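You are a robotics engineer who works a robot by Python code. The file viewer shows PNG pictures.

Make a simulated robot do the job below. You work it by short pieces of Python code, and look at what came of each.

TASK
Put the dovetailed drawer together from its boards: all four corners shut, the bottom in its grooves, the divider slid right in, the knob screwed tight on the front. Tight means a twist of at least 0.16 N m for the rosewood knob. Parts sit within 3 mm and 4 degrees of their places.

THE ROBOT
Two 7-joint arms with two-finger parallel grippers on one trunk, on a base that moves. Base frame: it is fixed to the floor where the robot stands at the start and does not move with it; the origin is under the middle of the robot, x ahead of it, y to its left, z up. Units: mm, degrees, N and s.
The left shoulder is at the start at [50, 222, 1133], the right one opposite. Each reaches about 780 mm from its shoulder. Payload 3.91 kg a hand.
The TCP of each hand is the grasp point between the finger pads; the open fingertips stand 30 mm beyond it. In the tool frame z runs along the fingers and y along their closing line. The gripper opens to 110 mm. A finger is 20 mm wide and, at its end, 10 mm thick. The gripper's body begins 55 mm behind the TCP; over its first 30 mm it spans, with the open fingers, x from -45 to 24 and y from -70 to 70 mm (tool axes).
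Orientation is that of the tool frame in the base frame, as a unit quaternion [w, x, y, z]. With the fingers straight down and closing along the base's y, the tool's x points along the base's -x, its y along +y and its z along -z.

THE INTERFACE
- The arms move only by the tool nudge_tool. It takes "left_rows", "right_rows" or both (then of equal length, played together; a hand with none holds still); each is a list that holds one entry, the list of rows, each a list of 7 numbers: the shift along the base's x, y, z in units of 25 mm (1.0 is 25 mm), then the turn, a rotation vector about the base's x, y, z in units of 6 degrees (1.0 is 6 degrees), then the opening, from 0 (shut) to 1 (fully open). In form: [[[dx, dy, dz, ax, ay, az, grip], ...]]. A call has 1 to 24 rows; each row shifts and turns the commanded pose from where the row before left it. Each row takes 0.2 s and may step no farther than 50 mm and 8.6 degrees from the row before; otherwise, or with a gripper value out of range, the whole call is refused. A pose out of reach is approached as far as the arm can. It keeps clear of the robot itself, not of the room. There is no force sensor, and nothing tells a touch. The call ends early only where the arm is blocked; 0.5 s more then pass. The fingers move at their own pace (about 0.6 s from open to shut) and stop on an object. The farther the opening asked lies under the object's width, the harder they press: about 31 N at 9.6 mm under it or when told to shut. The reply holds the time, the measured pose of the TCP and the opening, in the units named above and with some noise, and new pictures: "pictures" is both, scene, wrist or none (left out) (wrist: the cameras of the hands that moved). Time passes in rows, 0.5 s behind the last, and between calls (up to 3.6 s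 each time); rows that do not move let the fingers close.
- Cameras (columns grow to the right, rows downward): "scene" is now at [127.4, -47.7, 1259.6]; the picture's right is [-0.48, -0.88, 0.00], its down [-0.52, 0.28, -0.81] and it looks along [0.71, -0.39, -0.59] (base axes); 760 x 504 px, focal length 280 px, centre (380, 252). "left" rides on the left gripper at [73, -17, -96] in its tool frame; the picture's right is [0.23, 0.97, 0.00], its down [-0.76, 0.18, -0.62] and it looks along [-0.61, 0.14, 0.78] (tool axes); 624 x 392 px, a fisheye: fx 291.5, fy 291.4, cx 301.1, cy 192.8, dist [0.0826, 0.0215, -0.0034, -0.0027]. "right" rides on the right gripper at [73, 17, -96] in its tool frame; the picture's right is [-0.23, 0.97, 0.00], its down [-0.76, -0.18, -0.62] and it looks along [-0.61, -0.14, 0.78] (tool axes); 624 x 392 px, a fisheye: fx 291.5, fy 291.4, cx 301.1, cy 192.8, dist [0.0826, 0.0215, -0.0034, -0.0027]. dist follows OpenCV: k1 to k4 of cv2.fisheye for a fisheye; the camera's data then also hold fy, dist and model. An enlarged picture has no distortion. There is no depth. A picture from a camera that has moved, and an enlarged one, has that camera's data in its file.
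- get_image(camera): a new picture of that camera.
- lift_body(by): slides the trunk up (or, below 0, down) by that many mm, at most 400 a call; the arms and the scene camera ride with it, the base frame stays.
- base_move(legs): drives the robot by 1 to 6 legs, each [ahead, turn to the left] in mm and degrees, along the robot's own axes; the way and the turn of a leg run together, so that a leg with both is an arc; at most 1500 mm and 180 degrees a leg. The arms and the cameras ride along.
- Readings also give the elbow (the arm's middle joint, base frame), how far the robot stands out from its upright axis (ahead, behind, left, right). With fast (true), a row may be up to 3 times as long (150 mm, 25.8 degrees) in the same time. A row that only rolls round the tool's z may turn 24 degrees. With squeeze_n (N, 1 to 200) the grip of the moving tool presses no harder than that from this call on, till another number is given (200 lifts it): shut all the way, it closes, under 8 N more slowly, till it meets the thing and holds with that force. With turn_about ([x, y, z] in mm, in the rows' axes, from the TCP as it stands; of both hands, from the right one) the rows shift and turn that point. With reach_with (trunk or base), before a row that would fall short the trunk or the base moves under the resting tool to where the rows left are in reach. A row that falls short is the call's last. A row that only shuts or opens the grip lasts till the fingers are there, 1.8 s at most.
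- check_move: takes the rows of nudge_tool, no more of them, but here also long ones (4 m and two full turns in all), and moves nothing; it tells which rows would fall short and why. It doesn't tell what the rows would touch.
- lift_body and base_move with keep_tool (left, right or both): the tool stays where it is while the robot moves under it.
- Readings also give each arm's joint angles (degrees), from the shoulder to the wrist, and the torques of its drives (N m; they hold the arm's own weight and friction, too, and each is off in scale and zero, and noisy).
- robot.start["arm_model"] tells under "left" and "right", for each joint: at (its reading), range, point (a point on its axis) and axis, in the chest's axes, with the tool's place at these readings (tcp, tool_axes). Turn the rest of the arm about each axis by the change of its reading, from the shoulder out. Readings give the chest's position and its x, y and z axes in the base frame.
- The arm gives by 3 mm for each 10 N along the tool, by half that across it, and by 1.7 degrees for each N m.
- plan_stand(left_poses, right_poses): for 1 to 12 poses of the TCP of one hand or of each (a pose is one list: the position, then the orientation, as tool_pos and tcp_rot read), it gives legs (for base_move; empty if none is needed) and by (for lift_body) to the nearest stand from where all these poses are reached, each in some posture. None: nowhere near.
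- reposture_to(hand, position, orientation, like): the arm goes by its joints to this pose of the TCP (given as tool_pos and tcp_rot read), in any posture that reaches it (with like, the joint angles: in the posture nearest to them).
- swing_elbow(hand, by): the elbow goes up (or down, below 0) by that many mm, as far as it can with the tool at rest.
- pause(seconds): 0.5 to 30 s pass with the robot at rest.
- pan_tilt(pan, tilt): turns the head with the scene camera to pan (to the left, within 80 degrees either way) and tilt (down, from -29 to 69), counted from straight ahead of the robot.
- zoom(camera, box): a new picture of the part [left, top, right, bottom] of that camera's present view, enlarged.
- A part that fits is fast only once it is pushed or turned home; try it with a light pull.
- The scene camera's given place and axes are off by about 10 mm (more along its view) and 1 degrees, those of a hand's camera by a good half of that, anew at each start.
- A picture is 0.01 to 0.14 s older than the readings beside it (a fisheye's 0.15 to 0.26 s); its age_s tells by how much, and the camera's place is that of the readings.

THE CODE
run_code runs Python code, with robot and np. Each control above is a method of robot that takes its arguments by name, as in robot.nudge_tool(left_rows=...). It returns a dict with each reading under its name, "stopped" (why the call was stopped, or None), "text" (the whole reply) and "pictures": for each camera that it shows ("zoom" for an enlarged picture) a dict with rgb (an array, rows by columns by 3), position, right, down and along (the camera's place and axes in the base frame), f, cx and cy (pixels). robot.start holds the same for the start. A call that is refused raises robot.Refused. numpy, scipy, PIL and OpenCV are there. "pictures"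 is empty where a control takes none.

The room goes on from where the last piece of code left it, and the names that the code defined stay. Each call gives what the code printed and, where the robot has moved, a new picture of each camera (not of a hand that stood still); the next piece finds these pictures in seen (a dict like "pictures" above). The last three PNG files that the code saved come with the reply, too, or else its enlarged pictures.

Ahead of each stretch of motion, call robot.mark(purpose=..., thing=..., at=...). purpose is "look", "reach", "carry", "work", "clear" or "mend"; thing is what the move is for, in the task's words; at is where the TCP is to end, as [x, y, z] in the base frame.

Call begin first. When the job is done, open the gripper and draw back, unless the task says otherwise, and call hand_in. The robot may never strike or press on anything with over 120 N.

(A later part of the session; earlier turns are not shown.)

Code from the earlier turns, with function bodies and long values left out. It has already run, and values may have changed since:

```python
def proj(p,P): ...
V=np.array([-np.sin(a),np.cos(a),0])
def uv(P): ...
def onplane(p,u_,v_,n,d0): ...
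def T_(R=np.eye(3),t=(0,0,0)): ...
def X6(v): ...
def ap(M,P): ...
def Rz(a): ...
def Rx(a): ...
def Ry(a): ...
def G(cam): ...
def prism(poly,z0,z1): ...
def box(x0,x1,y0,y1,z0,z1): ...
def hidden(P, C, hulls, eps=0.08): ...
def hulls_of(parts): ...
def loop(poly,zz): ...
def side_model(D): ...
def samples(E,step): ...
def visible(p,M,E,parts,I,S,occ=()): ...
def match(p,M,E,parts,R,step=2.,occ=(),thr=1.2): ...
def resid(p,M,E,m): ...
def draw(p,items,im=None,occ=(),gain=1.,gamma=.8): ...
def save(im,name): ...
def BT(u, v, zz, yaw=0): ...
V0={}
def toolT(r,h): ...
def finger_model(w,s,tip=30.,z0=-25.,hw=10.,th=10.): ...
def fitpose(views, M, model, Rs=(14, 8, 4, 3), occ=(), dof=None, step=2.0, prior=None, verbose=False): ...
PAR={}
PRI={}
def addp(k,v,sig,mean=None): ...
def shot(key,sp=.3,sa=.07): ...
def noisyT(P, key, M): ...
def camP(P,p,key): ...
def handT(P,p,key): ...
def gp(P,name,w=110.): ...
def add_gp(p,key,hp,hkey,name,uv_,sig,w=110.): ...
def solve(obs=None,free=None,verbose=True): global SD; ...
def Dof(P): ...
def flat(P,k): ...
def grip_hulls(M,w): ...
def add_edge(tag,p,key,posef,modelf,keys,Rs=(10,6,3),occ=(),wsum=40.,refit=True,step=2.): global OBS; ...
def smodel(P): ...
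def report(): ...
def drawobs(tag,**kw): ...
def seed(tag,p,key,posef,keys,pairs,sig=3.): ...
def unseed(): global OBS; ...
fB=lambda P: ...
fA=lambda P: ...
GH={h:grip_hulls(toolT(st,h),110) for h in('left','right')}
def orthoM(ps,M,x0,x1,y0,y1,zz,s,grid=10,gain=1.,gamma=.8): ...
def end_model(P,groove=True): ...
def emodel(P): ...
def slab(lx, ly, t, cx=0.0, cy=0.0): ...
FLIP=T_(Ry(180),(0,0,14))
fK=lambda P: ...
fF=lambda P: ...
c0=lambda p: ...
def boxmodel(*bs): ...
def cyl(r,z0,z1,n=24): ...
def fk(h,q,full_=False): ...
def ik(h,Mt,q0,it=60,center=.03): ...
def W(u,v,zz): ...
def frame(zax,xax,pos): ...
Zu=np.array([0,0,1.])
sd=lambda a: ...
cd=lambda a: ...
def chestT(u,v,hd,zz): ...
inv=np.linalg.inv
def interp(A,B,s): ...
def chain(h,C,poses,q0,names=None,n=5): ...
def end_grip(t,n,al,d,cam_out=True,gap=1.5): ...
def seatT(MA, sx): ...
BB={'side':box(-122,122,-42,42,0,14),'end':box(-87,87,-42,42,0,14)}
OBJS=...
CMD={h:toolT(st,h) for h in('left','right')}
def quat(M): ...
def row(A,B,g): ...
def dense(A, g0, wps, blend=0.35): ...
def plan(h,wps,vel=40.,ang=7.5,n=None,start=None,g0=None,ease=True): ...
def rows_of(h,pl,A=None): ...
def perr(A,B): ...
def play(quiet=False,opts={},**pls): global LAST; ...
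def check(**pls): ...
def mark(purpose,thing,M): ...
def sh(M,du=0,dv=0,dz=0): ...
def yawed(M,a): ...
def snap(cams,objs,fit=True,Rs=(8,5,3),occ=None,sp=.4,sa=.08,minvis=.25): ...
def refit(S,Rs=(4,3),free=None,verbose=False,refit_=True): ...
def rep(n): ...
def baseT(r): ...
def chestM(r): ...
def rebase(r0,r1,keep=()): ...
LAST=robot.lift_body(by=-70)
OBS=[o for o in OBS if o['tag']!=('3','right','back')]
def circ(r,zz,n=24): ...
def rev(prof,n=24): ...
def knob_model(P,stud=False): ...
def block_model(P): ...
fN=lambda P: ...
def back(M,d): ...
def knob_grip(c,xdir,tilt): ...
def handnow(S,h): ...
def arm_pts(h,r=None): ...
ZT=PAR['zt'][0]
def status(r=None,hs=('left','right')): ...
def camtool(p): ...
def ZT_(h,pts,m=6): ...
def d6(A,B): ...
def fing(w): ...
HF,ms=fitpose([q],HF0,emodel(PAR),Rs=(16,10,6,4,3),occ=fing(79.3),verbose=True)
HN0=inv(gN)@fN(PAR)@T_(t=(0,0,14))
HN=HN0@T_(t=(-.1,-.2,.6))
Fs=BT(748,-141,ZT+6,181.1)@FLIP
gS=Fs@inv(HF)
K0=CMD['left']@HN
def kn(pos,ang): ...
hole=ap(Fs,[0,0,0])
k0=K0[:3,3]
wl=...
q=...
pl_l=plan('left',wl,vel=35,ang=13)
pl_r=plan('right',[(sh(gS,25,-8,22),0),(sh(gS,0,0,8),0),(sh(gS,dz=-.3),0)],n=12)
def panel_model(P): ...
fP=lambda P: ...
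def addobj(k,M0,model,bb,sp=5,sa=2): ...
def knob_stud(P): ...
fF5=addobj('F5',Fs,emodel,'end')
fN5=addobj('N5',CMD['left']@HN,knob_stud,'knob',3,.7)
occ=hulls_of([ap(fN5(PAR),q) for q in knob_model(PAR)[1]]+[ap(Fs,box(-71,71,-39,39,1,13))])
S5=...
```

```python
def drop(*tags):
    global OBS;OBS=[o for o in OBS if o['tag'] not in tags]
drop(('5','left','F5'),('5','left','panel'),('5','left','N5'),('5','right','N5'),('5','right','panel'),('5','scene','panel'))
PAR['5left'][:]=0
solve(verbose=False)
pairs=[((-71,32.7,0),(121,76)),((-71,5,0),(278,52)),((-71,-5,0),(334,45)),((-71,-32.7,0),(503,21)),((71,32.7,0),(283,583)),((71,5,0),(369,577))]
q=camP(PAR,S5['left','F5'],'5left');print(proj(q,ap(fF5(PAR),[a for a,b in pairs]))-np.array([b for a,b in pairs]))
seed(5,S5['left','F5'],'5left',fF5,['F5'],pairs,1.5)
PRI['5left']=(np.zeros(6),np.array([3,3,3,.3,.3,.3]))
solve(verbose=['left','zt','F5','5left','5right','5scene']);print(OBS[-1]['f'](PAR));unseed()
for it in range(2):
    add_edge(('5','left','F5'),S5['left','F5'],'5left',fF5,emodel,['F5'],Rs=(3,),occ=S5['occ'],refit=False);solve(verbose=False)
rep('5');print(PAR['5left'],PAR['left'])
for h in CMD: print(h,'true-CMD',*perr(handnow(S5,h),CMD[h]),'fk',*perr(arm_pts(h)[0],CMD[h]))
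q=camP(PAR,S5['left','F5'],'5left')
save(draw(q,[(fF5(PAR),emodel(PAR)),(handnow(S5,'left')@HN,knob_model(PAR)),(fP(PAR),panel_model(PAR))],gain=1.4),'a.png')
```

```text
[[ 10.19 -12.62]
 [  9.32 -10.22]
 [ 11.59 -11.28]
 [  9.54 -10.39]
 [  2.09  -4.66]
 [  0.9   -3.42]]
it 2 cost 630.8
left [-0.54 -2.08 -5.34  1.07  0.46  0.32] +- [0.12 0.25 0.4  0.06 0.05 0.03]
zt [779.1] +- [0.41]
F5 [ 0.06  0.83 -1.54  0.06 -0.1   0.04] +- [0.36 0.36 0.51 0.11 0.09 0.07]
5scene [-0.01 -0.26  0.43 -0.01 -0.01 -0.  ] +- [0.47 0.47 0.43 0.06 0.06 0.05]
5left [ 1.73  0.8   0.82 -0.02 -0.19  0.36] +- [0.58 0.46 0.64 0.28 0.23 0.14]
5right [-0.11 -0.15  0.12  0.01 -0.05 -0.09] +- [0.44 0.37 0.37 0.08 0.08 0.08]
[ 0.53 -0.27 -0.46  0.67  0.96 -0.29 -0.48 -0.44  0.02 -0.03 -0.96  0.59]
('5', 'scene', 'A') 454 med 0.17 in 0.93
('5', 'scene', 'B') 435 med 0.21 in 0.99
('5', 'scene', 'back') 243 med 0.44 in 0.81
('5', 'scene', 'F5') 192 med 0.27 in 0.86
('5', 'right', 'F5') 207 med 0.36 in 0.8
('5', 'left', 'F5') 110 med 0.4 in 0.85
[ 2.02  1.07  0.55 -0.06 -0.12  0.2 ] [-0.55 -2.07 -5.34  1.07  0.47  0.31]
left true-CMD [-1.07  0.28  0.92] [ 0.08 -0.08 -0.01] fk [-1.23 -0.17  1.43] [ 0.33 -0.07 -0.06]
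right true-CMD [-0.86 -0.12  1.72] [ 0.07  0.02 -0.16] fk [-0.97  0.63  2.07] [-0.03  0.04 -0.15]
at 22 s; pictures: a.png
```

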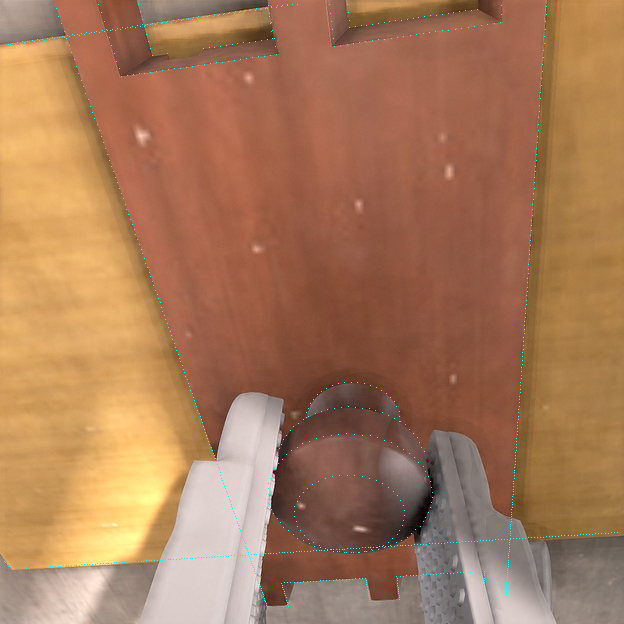

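```python
addp('HN',np.zeros(6),[1,1,1,.5,.5,.01])
HNb=HN.copy();fHN=lambda P:handT(P,S5['left'],'5left')@HNb@X6(P['HN'])
occg=S5['occ'][:14]
for it in range(3):
    add_edge(('5','left','N'),S5['left','N5'],'5left',fHN,knob_model,['HN','5left'],occ=hulls_of([ap(handnow(S5,'left'),box(-10.5,10.5,*sorted([s*16,s*28]),-55,30.5)) for s in(-1,1)]),refit=it==0,Rs=(6,4))
    add_edge(('5','right','N'),S5['right','N5'],'5right',fHN,knob_model,['HN','5left'],occ=hulls_of([ap(handnow(S5,'left'),box(-10.5,10.5,*sorted([s*16,s*28]),-55,30.5)) for s in(-1,1)]),refit=it==0,Rs=(8,5))
    solve(verbose=False)
rep('5');print(PAR['HN'],SD['HN'])
Ftop=fF5(PAR)@T_(Ry(180));Kn=fHN(PAR)
print('foot',uv(Kn[:3,3]-Ftop[:3,3]),'tip',uv(ap(Kn,[0,0,-7.8])-Ftop[:3,3]),'axis',uv(Kn[:3,2])*57.3,'front normal',uv(Ftop[:3,2])*57.3)
q=camP(PAR,S5['right','N5'],'5right')
for nm,px in dict(hole=(256,86),tip=(263,123)).items(): print(nm,uv(onplane(q,*px,V,Ftop[:3,3]@V)-Ftop[:3,3]))
stud=(np.array(circ(2.9,-3)+circ(2.9,-6)+circ(2,-7.8),float),[rev([(.1,-1),(.1,0)])])
save(draw(q,[(Kn,knob_model(PAR)),(Kn,stud),(Ftop,(np.array(circ(3.1,0),float),[rev([(.1,-1),(.1,0)])]))],gain=1.3),'a.png')
```

```text
('5', 'scene', 'A') 454 med 0.17 in 0.93
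('5', 'scene', 'B') 435 med 0.21 in 0.99
('5', 'scene', 'back') 243 med 0.44 in 0.81
('5', 'scene', 'F5') 192 med 0.27 in 0.86
('5', 'right', 'F5') 207 med 0.48 in 0.83
('5', 'left', 'F5') 110 med 0.42 in 0.84
('5', 'left', 'N') 97 med 0.53 in 0.73
('5', 'right', 'N') 72 med 0.6 in 0.76
[-0.13  0.07  0.28  0.14  0.6   0.  ] [0.09 0.27 0.35 0.12 0.1  0.01]
foot [-0.12  0.29 11.68] tip [-0.03  0.26  3.88] axis [-0.67  0.19 57.3 ] front normal [-0.05 -0.08 57.3 ]
hole [ 0.08  0.   -0.12]
tip [ 0.02 -0.    3.58]
at 22 s; pictures: a.png
```

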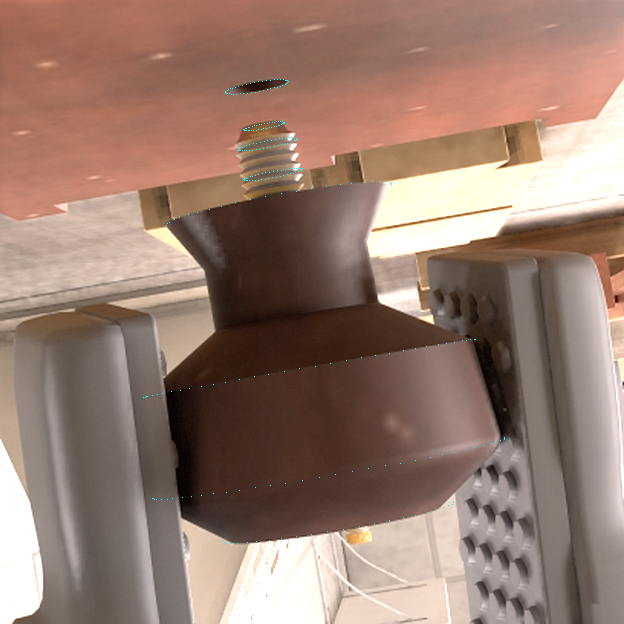

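```python
HN=HNb@X6(PAR['HN']*np.array([1,1,1,.5,.5,0]))
for h in CMD: CMD[h]=handnow(S5,h)
mark('work','knob',sh(CMD['left'],0,-.25,-8.7))
play(left=plan('left',[(sh(CMD['left'],0,-.25,-8.7),0)],n=4),right=plan('right',[(sh(CMD['right'],dz=-1.9),0)],n=2))
def sideview(name='a.png',box_=None,gain=1.4):
    # the knob as the right camera sees it, rectified in the front's frame
    Ft=HFn@T_(Ry(180))
    p=ZT_('right',ap(Ft,box(-20,20,-22,22,-2,45)),3);q=camtool(p)
    Mo=Ft@T_(np.array([[0,0,1.],[1,0,0],[0,1,0]]))
    if (inv(Mo)@np.r_[q['position'],1])[2]<0: Mo=Mo@T_(Ry(180))
    im=orthoM([q],Mo,-25,25,-4,44,0,12,2,gain)
    if name: save(im,name)
    return im
HFn=inv(handnow(S5,'right'))@fF5(PAR);print(d6(HF,HFn))
sideview();
```

```text
left cmd [ 747.57 -138.68  841.45] err [-1.49  0.75  2.05] [ 0.06  0.17 -0.09] fk [0.59 0.32 2.9 ] [ 0.03  0.18 -0.04] grip 31.7 
   q [82.6, -8.6, -88.6, 77.5, -94.1, 83.3, 155.3] tau [6.88, -1.54, 5.55, 0.64, 0.04, -0.08, -0.07] elbow [ 710.  172. 1029.]
right cmd [ 748.89 -224.41  815.  ] err [-0.27 -0.6   1.8 ] [ 0.04 -0.09  0.12] fk [-0.1   0.26  1.48] [ 0.01 -0.03  0.12] grip 79.3 
   q [50.7, 77.0, -68.3, 109.7, -59.2, 57.9, 104.8] tau [7.07, 2.7, 4.95, 0.86, 0.21, 0.06, 0.08] elbow [ 509. -500. 1019.]
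t 23.5 chest [ 374.93    5.14 1067.5 ] stopped None
[ 0.24  0.22 -0.02  0.08  0.   -0.11]
at 24 s; pictures: scene, left, a.png
```

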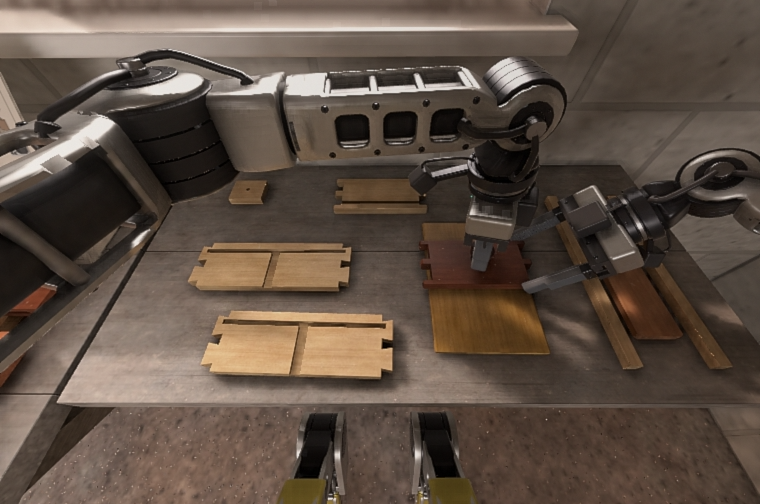

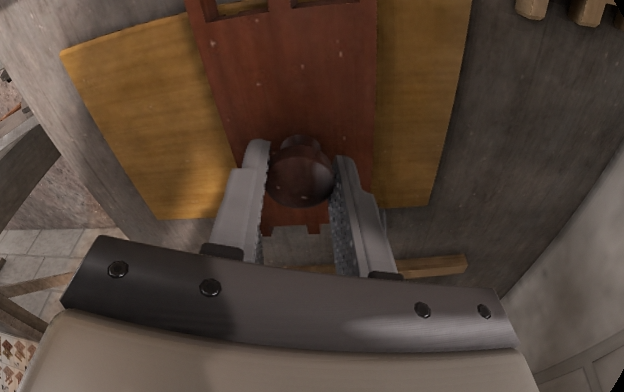

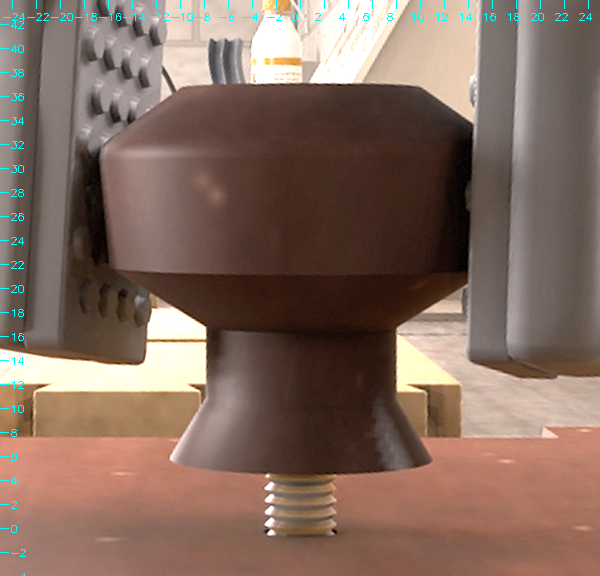

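```python
def spin(M,c,ang,dz=0):
    return T_(t=(0,0,dz))@T_(t=c)@T_(Rz(ang))@T_(t=-np.array(c))@M
def stroke(h,c,ang,dz,n,g):
    w=np.ones(n);w[0]=.5;w[-1]=.5;s=np.cumsum(w)/w.sum()
    return [(spin(CMD[h],c,ang*x,dz*x),g) for x in s]
axis_c=(CMD['left']@HN)[:3,3];print(uv(axis_c))
pl=stroke('left',axis_c,-318,-.3,22,0);check(left=pl)
```

```text
[ 747.06 -141.07  803.52]
every row is in reach
at 24 s; pictures: scene
```

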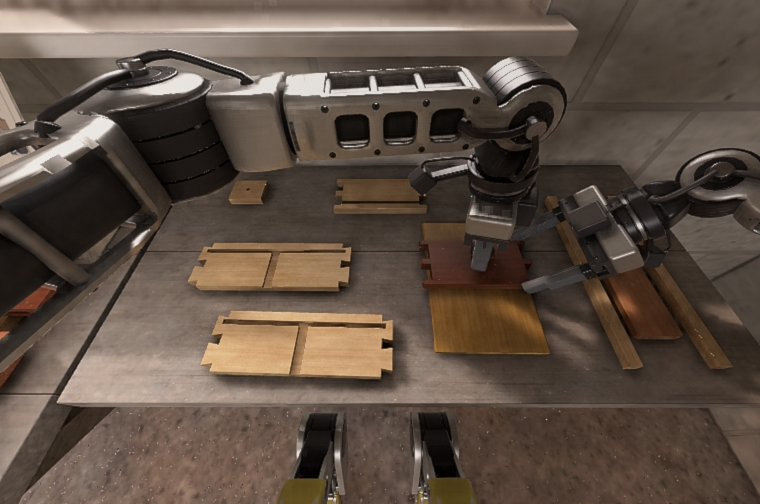

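```python
mark('work','knob',pl[-1][0])
play(left=pl,opts=dict(fast=True));status(hs=['right']);sideview();
```

```text
left cmd [ 745.84 -138.95  841.15] err [ 0.02 -1.16  0.75] [-0.42  0.09  0.22] fk [0.79 0.65 1.45] [-0.34  0.22  0.22] grip 31.7 
   q [89.2, -8.3, -96.2, 82.4, -93.1, 75.9, -156.9] tau [7.5, -0.78, 7.38, -0.29, 0.17, -0.05, -0.1] elbow [ 710.  171. 1060.]
t 28.3 chest [ 374.97    5.05 1067.3 ] stopped None
right cmd [ 748.89 -224.41  815.  ] err [-0.1  -0.75  1.8 ] [0.03 0.09 0.09] fk [ 0.15 -0.27  1.51] [ 0.05  0.04 -0.12] grip 79.3 
   q [50.7, 77.1, -68.3, 109.7, -59.1, 57.8, 104.9] tau [7.04, 3.15, 4.92, 1.27, 0.16, 0.02, 0.04] elbow [ 507. -503. 1018.]
t 28.3 chest [ 374.97    5.05 1067.3 ] stopped None
at 28 s; pictures: scene, left, a.png
```

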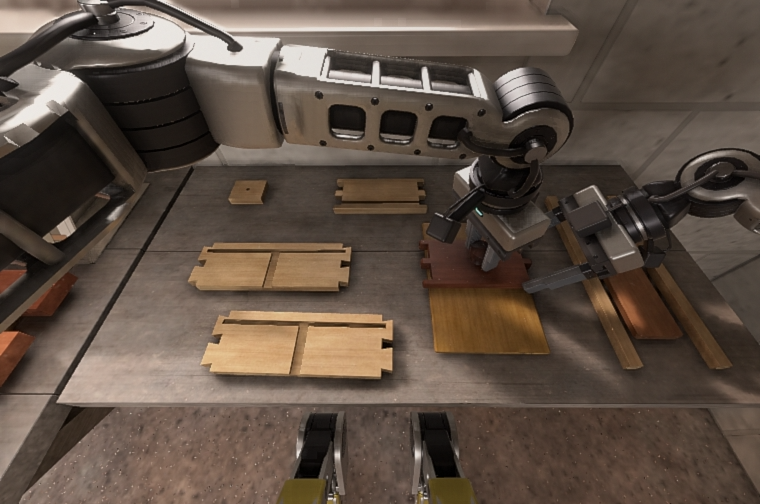

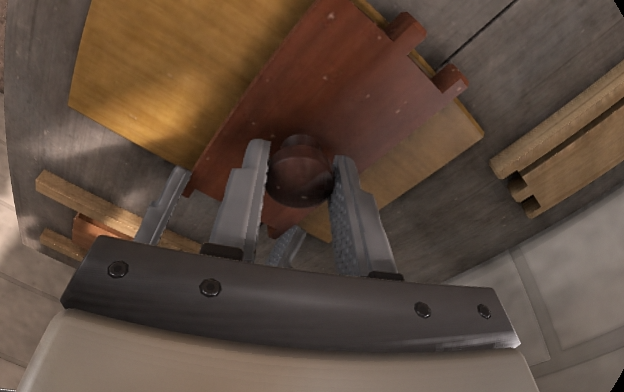

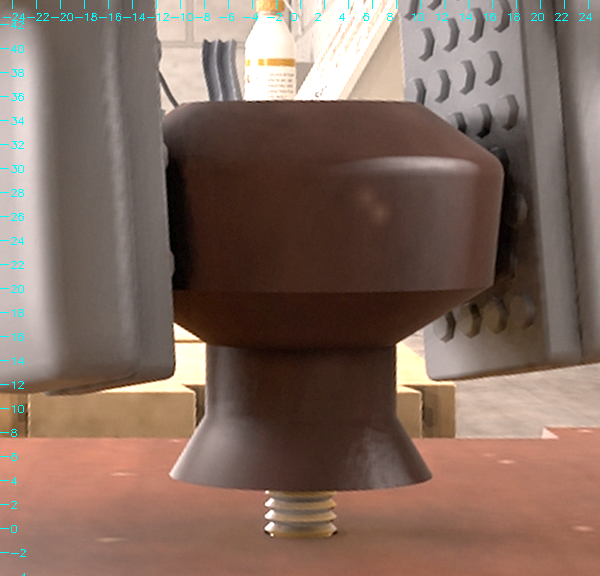

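```python
kfk=(arm_pts('left')[0]@HN)[:3,3];print('knob by fk',uv(kfk),'hole',uv(Ftop[:3,3]),'cmd axis',uv(axis_c))
cen=(axis_c+Ftop[:3,3])/2
foot=kfk[2]
x0=CMD['left'][:3,0];yaw0=np.degrees(np.arctan2(x0[1],x0[0]))
def vert(c,yaw,zz): return frame(-Zu,Rz(yaw)@np.array([1.,0,0]),[c[0],c[1],zz])
A=CMD['left'];B=vert(cen,yaw0,foot+39)
n=15;w=np.ones(n);w[0]=.5;w[-1]=.6;s=np.cumsum(w)/w.sum()
pl=[(A,46),(A,46)]+[(spin(interp(A,B,min(1,x*2)),cen,324*x),46) for x in s]
check(left=pl)
mark('work','knob',pl[-1][0])
play(left=pl,opts=dict(fast=True));sideview();
```

```text
knob by fk [ 747.72 -140.63  804.69] hole [ 747.18 -141.1   800.54] cmd axis [ 747.06 -141.07  803.52]
every row is in reach
left cmd [ 747.12 -141.08  843.69] err [-0.52  0.32  0.71] [0.06 0.25 0.36] fk [-0.41 -0.51  0.59] [0.18 0.21 0.11] grip 46.1 
   q [85.0, -14.3, -91.6, 72.4, -94.3, 88.4, 162.5] tau [7.98, -0.71, 7.76, 0.48, 0.09, 0.09, -0.04] elbow [ 704.  142. 1045.]
t 32.3 chest [ 375.08    4.55 1070.  ] stopped None
at 32 s; pictures: scene, left, a.png
```

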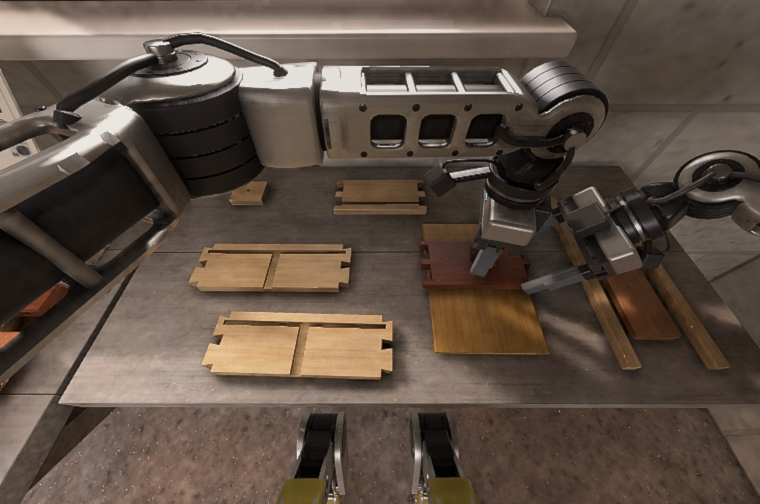

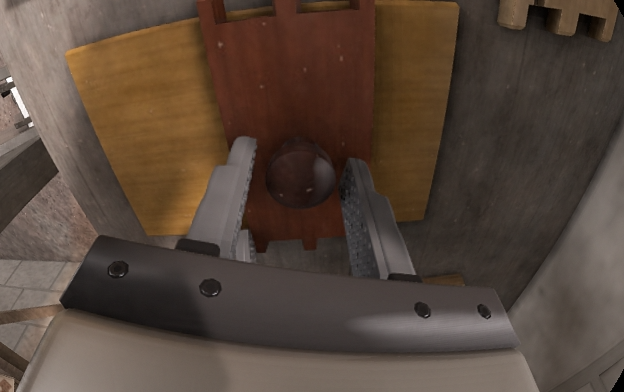

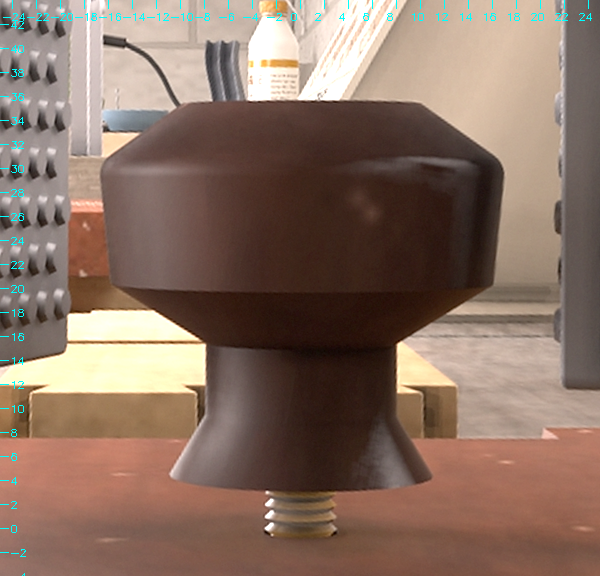

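```python
def topview(name='b.png'):
    p=ZT_('left',box(-20,20,-20,20,5,25),2);q=camtool(p)
    im=orthoM([q],T_(Rx(180),(0,0,0)),-20,20,-20,20,-8.5,10,5,1.8)
    if name: save(im,name)
    return im
def screw(ang,dz,sq=12,n=16):
    mark('work','knob',sh(CMD['left'],dz=dz))
    pl=[(CMD['left'],0)]+stroke('left',cen,-ang,dz,n,0)
    return play(left=pl,opts=dict(fast=True,squeeze_n=sq))
t0=topview(None)
screw(326,-1.9);sideview();save(np.hstack([t0,topview(None)]),'b.png')
```

```text
left cmd [ 747.12 -141.08  841.79] err [-1.56 -1.25  1.31] [-0.17  0.19  0.14] fk [1.18 0.43 1.75] [-0.15  0.11  0.16] grip 32.3 
   q [88.1, -14.1, -95.2, 72.6, -90.2, 84.8, -163.5] tau [7.77, -0.78, 6.46, 0.38, 0.1, 0.03, -0.13] elbow [ 706.  141. 1055.]
t 36.7 chest [ 374.99    4.51 1070.1 ] stopped None
at 37 s; pictures: scene, left, a.png, b.png
```

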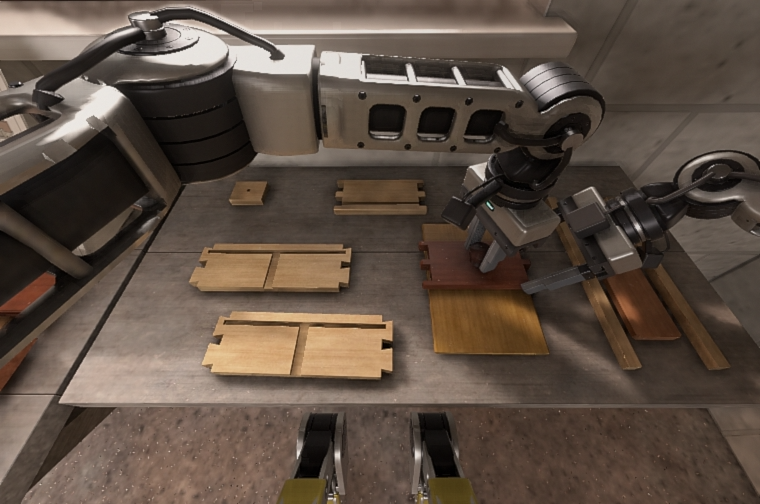

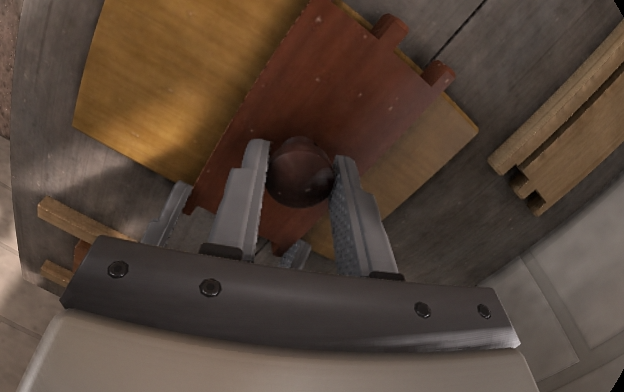

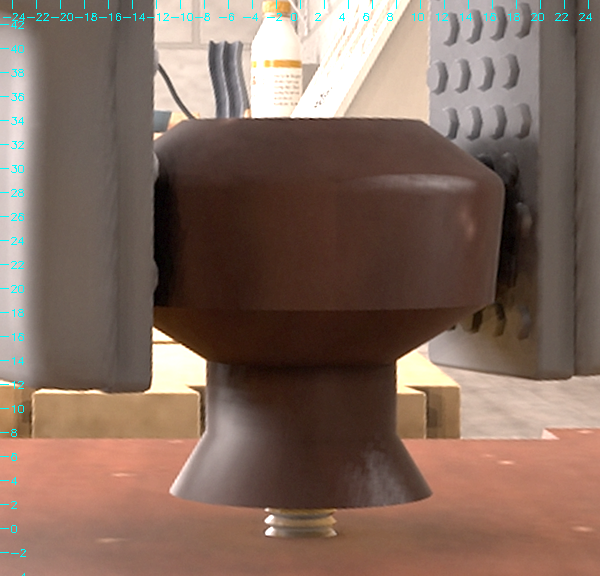

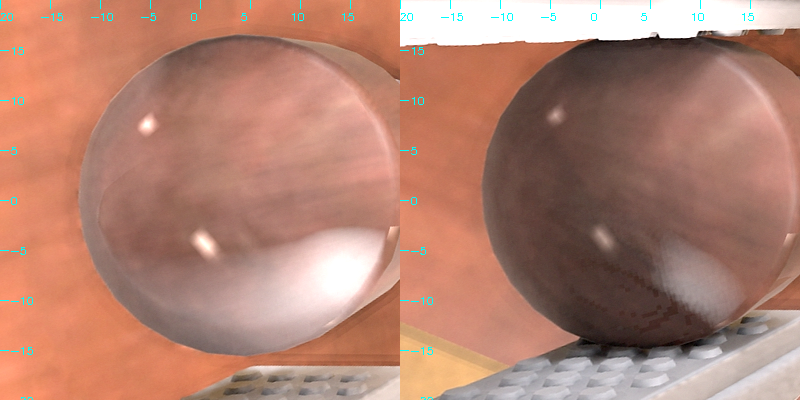

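```python
def rewind(ang,dz=0,n=15):
    mark('work','knob',sh(CMD['left'],dz=dz))
    pl=[(CMD['left'],44)]+stroke('left',cen,ang,dz,n,44)
    return play(left=pl,opts=dict(fast=True),quiet=True)
ims=[]
for i in range(2):
    rewind(326,.5);screw(326,-1.85);ims.append(sideview(None))
save(np.hstack(ims),'a.png');topview();
```

```text
left cmd [ 747.12 -141.08  840.44] err [-0.61 -0.71 -0.04] [-0.21  0.09 -0.02] fk [-0.71 -1.17  0.94] [-0.36  0.18  0.08] grip 32.5 
   q [88.2, -14.0, -95.0, 72.9, -90.1, 84.8, -163.4] tau [7.67, -0.64, 6.32, 0.43, 0.18, 0.05, -0.12] elbow [ 705.  144. 1055.]
t 45.1 chest [ 374.1     3.34 1066.4 ] stopped None
left cmd [ 747.12 -141.08  839.09] err [ 0.74 -0.53  0.01] [-0.13  0.3   0.3 ] fk [-0.41 -0.64  0.11] [-0.07  0.31  0.45] grip 32.5 
   q [87.8, -14.2, -95.5, 72.4, -90.2, 84.6, -163.3] tau [7.84, -0.87, 6.71, 0.41, 0.17, 0.06, -0.12] elbow [ 703.  142. 1057.]
t 53.3 chest [ 373.93    3.48 1068.9 ] stopped None
at 53 s; pictures: scene, left, a.png, b.png
```

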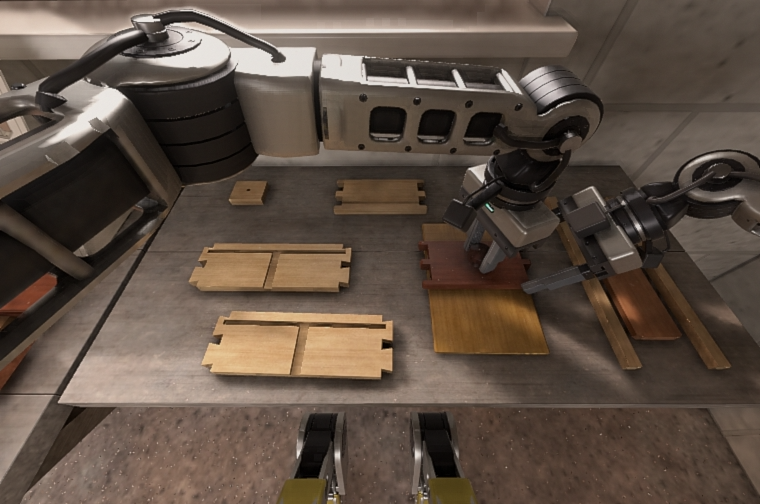

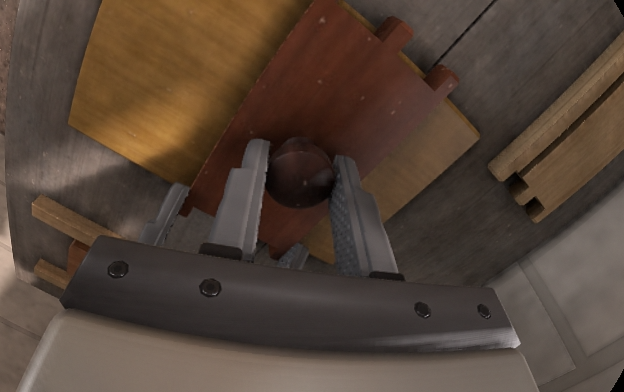

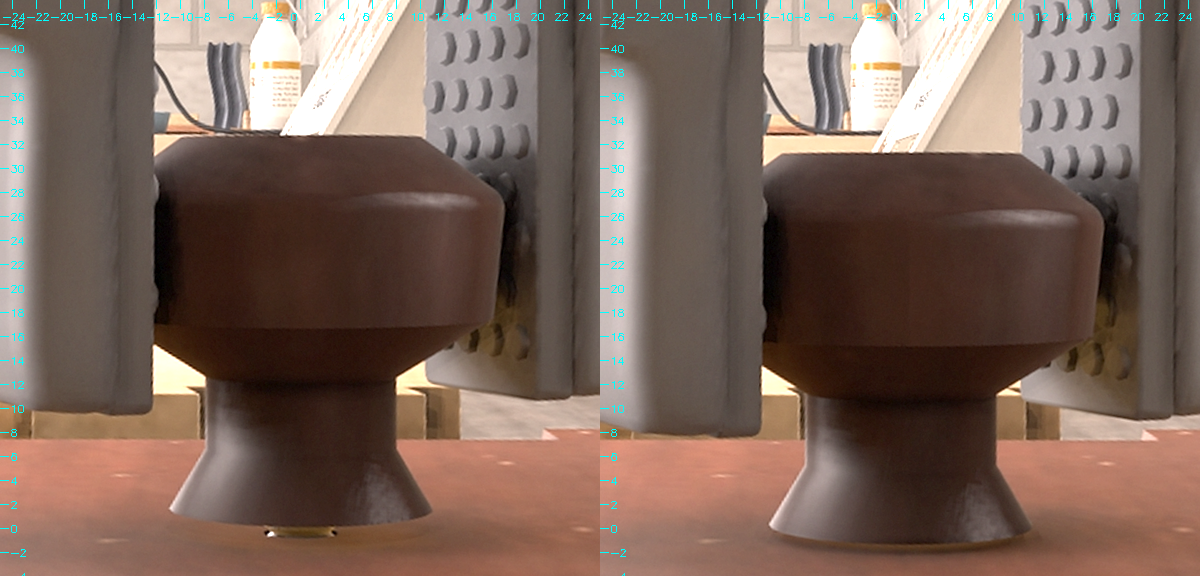

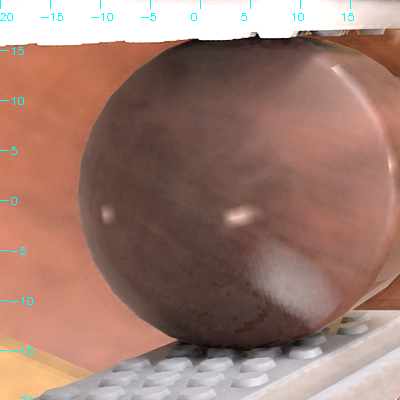

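```python
rewind(150,0,8);print('free ccw',LAST['left_joint torques'])
t0=topview(None)
screw(70,-.3,n=6);t1=topview(None)
save(np.hstack([t0,t1]),'b.png');sideview();
```

```text
free ccw [8.18, -0.42, 7.86, 0.33, -0.04, -0.06, -0.15]
left cmd [ 747.12 -141.08  838.79] err [-0.02  0.66  0.11] [-0.22 -0.07  0.41] fk [ 0.75 -1.04  0.22] [-0.14 -0.13  0.36] grip 32.4 
   q [88.3, -14.1, -95.1, 72.9, -90.3, 84.9, -83.0] tau [8.25, -0.43, 8.1, 0.19, 0.04, 0.04, -0.04] elbow [ 703.  142. 1054.]
t 58.2 chest [ 375.18    3.39 1064.  ] stopped None
at 58 s; pictures: scene, left, b.png, a.png
```

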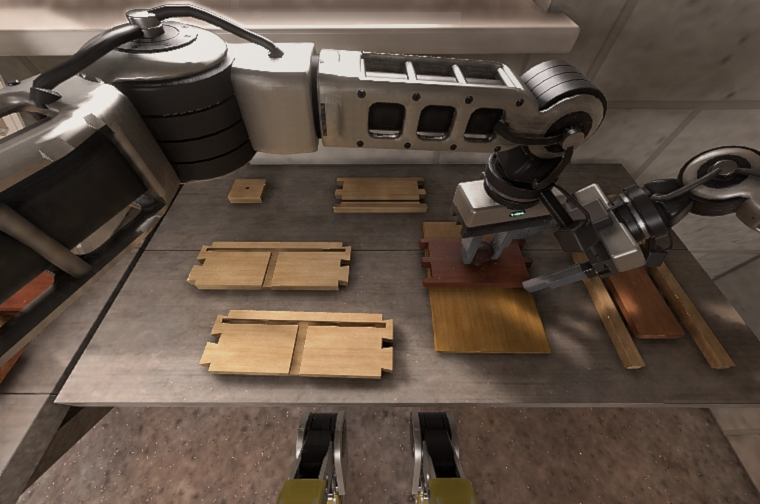

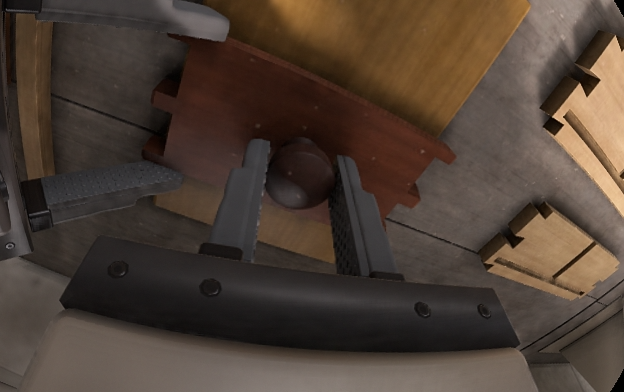

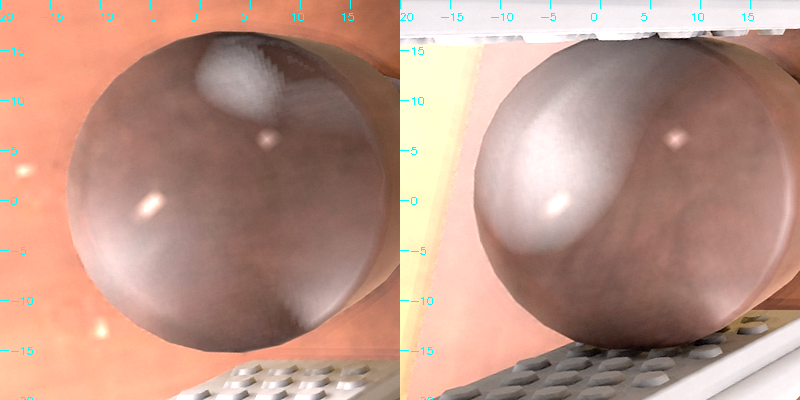

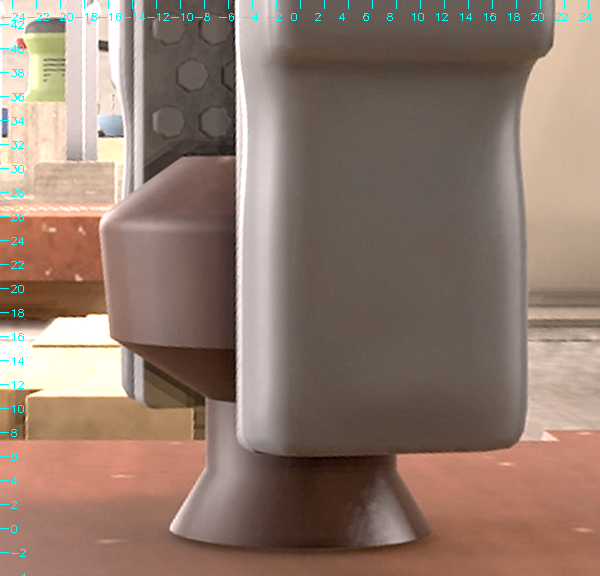

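```python
def more(ang,n):
    mark('work','knob',CMD['left'])
    return play(left=stroke('left',cen,-ang,0,n,0),opts=dict(fast=False))
more(40,6);t2=topview(None);save(np.hstack([t1,t2]),'b.png');print(LAST['right_joint torques']);sideview();
```

```text
left cmd [ 747.12 -141.08  838.79] err [-0.06  0.75 -0.09] [-0.35 -0.1   0.41] fk [ 0.75 -0.7  -0.25] [-0.26  0.03  0.47] grip 32.4 
   q [88.3, -14.0, -95.2, 72.9, -90.1, 84.7, -123.0] tau [7.69, -0.44, 6.88, 0.33, 0.16, 0.07, -0.09] elbow [ 703.  142. 1054.]
t 59.8 chest [ 375.04    3.44 1064.  ] stopped None
[6.11, 3.37, 4.3, 0.99, -0.1, 0.09, -0.03]
at 60 s; pictures: scene, left, b.png, a.png
```

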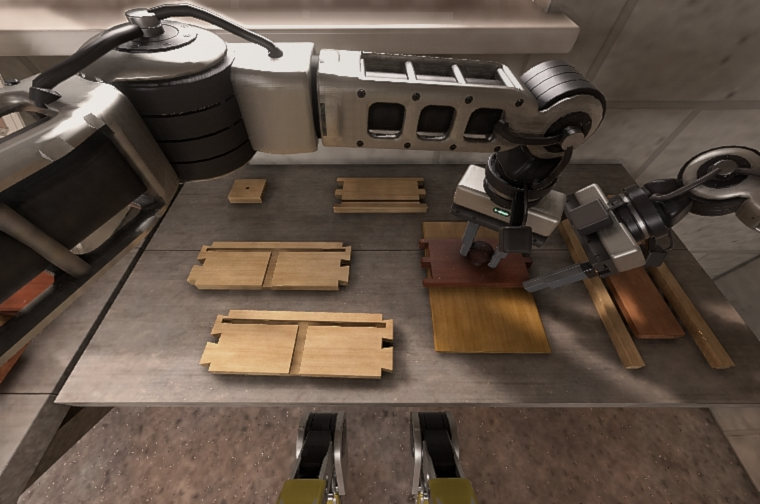

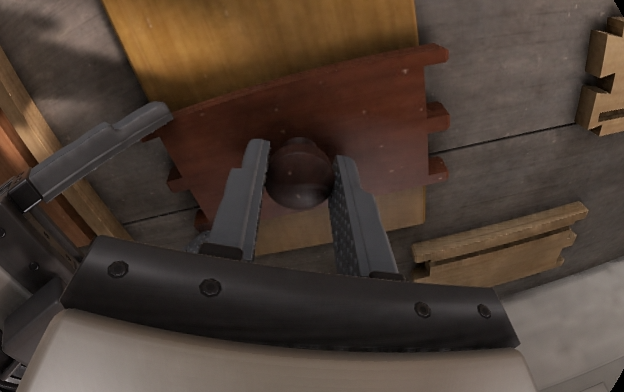

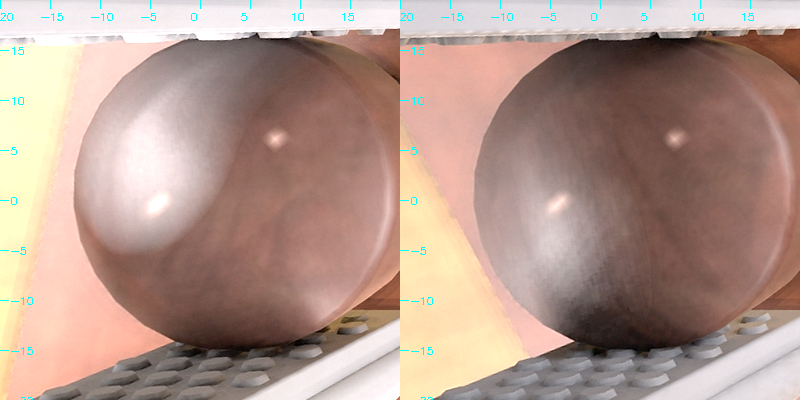

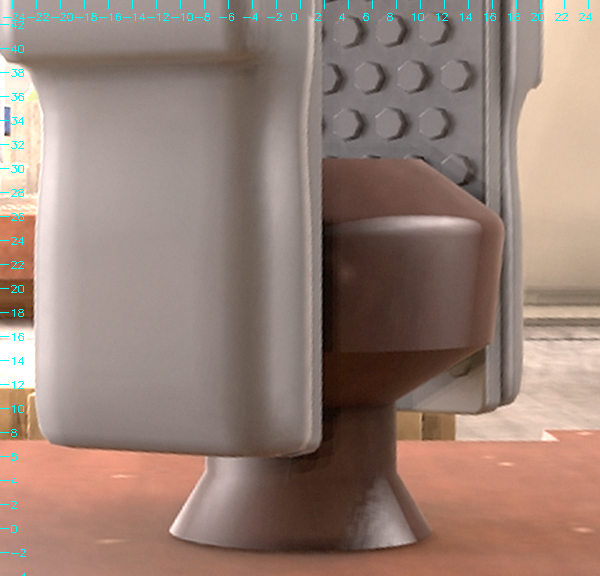

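```python
more(43,6);t3=topview(None);save(np.hstack([t2,t3]),'b.png');print(LAST['right_joint torques']);sideview();
```

```text
left cmd [ 747.12 -141.08  838.79] err [0.23 0.11 0.41] [-0.21  0.09  0.71] fk [ 1.08 -0.73 -0.21] [-0.18  0.09  0.69] grip 32.5 
   q [88.4, -14.1, -95.3, 72.7, -89.9, 84.7, -165.9] tau [8.22, -1.78, 8.17, 0.09, 0.15, -0.29, -0.17] elbow [ 703.  142. 1054.]
t 61.3 chest [ 375.13    3.48 1064.  ] stopped None
[6.21, 3.39, 4.59, 1.03, 0.06, 0.0, -0.1]
at 61 s; pictures: scene, left, b.png, a.png
```

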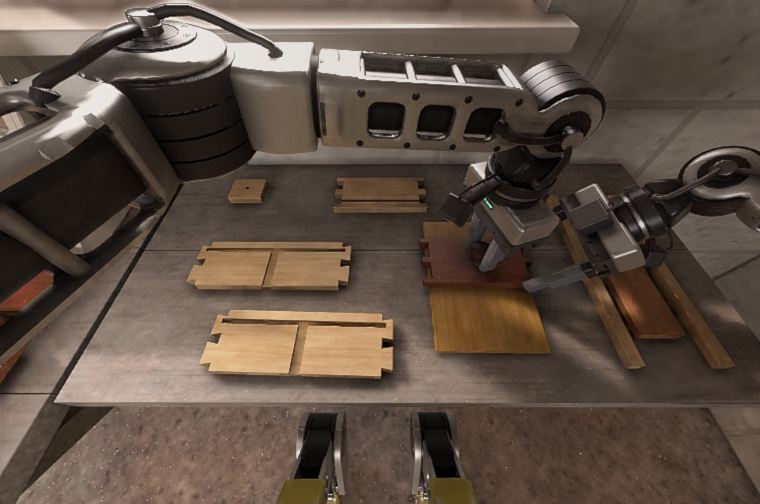

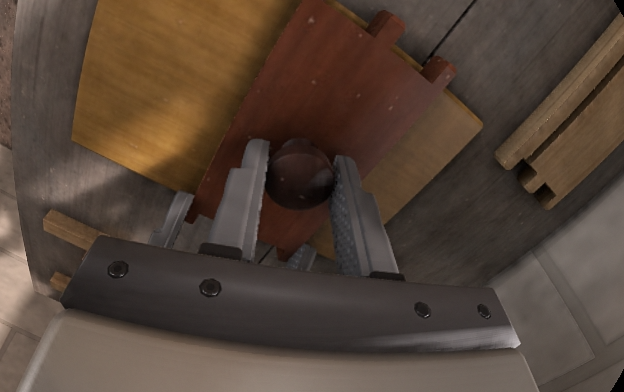

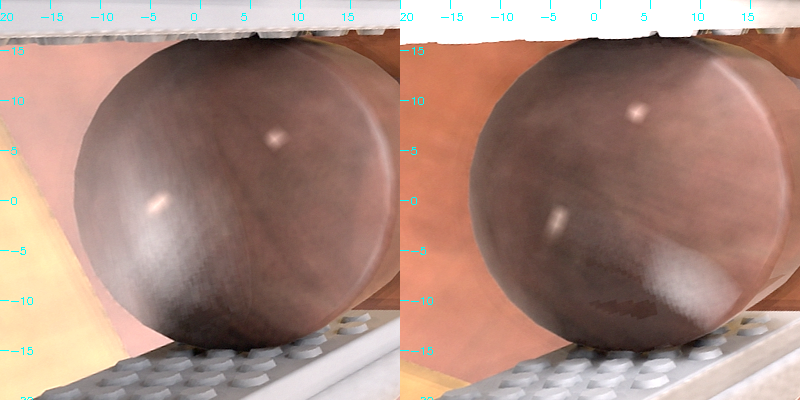

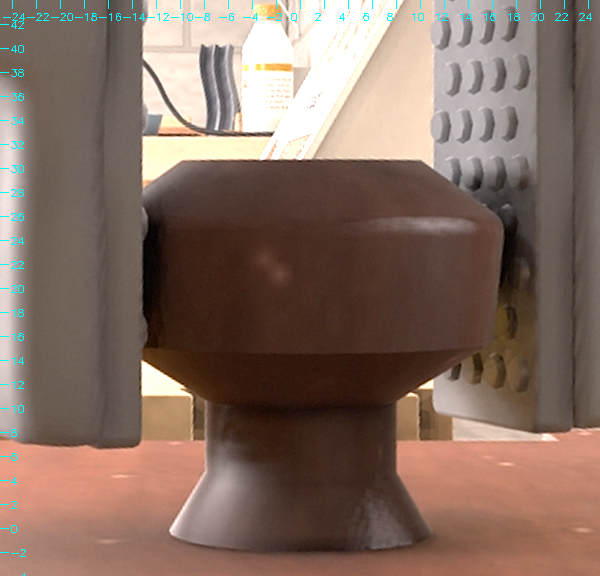

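```python
rewind(60,0,4);status(hs=['left']);t4=topview(None)
screw(40,0,sq=22,n=6);t5=topview(None);save(np.hstack([t4,t5]),'b.png');print(LAST['right_joint torques']);sideview();
```

```text
left cmd [ 747.12 -141.08  838.79] err [0.02 0.57 0.31] [-0.47  0.06  0.64] fk [ 1.04 -0.09 -0.18] [-0.38 -0.04  0.59] grip 44.7 
   q [88.6, -13.8, -95.5, 73.2, -89.8, 84.3, -105.8] tau [7.92, -0.39, 7.92, -0.41, 0.11, 0.01, -0.1] elbow [ 706.  144. 1054.]
t 62.9 chest [ 375.18    3.39 1064.  ] stopped None
left cmd [ 747.12 -141.08  838.79] err [0.46 0.33 0.31] [-0.08  0.14  0.6 ] fk [ 0.98 -0.53 -0.58] [-0.01  0.1   0.51] grip 32.3 
   q [88.6, -14.2, -95.6, 72.6, -89.6, 84.6, -146.1] tau [8.26, -1.03, 7.65, -0.54, 0.18, -0.01, -0.22] elbow [ 703.  142. 1054.]
t 65.3 chest [ 375.13    3.48 1064.  ] stopped None
[6.6, 2.9, 4.46, 0.92, -0.26, 0.15, -0.1]
at 65 s; pictures: scene, left, b.png, a.png
```

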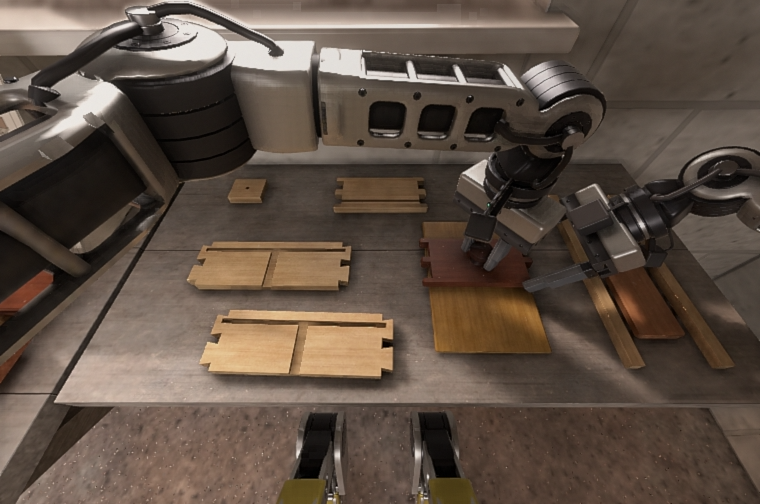

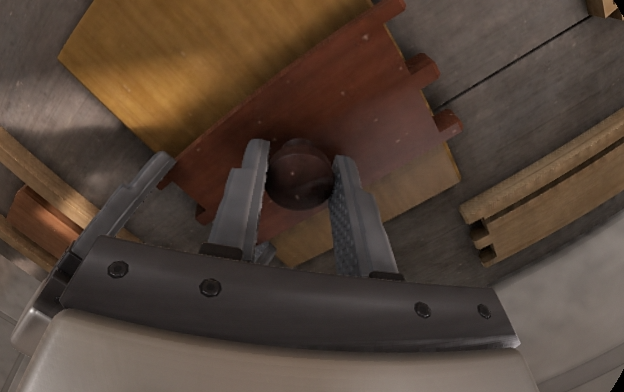

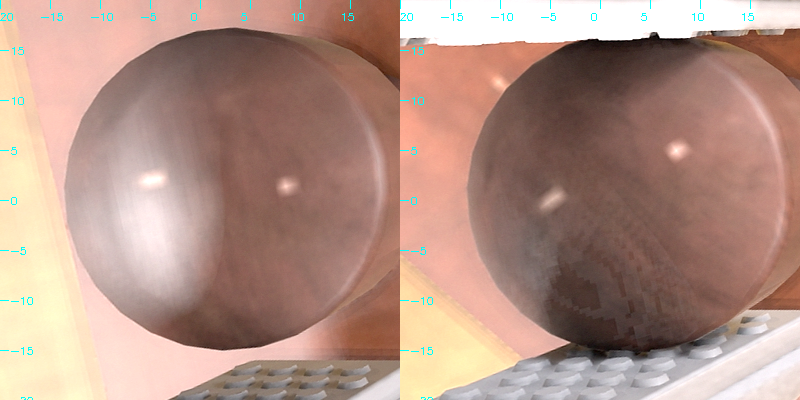

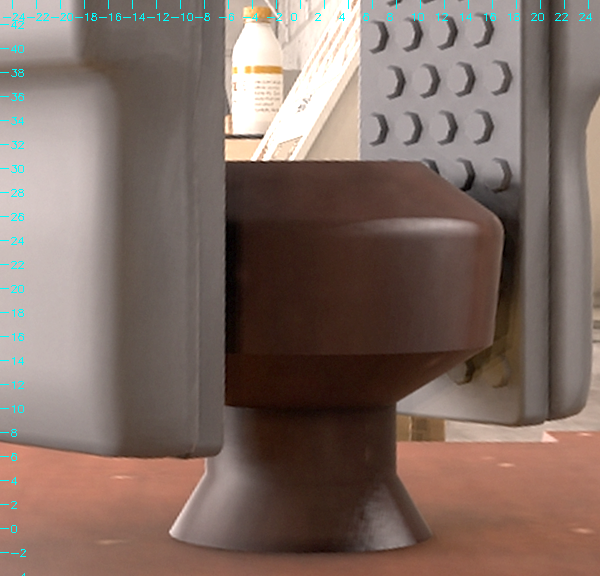

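```python
screw(23,0,sq=200,n=4);t6=topview(None);save(np.hstack([t5,t6]),'b.png');print(LAST['right_joint torques'])
tt=[LAST['left_joint torques'][6]]
for i in range(3):
    r=robot.pause(seconds=0.5);tt.append(r['left_joint torques'][6])
LAST=r;print(tt);sideview();
```

```text
left cmd [ 747.12 -141.08  838.79] err [0.56 0.59 0.31] [0.04 0.36 0.46] fk [ 1.24 -0.58 -0.02] [0.07 0.31 0.63] grip 31.9 
   q [88.6, -14.3, -95.5, 72.3, -89.4, 84.8, -169.2] tau [7.67, -2.08, 8.86, 0.76, 0.57, -0.27, -0.29] elbow [ 706.  141. 1054.]
t 66.6 chest [ 375.22    3.52 1064.  ] stopped None
[6.75, 2.76, 4.72, 0.84, -0.09, 0.18, -0.19]
[-0.29, -0.34, -0.29, -0.32]
at 68 s; pictures: scene, left, b.png, a.png
```

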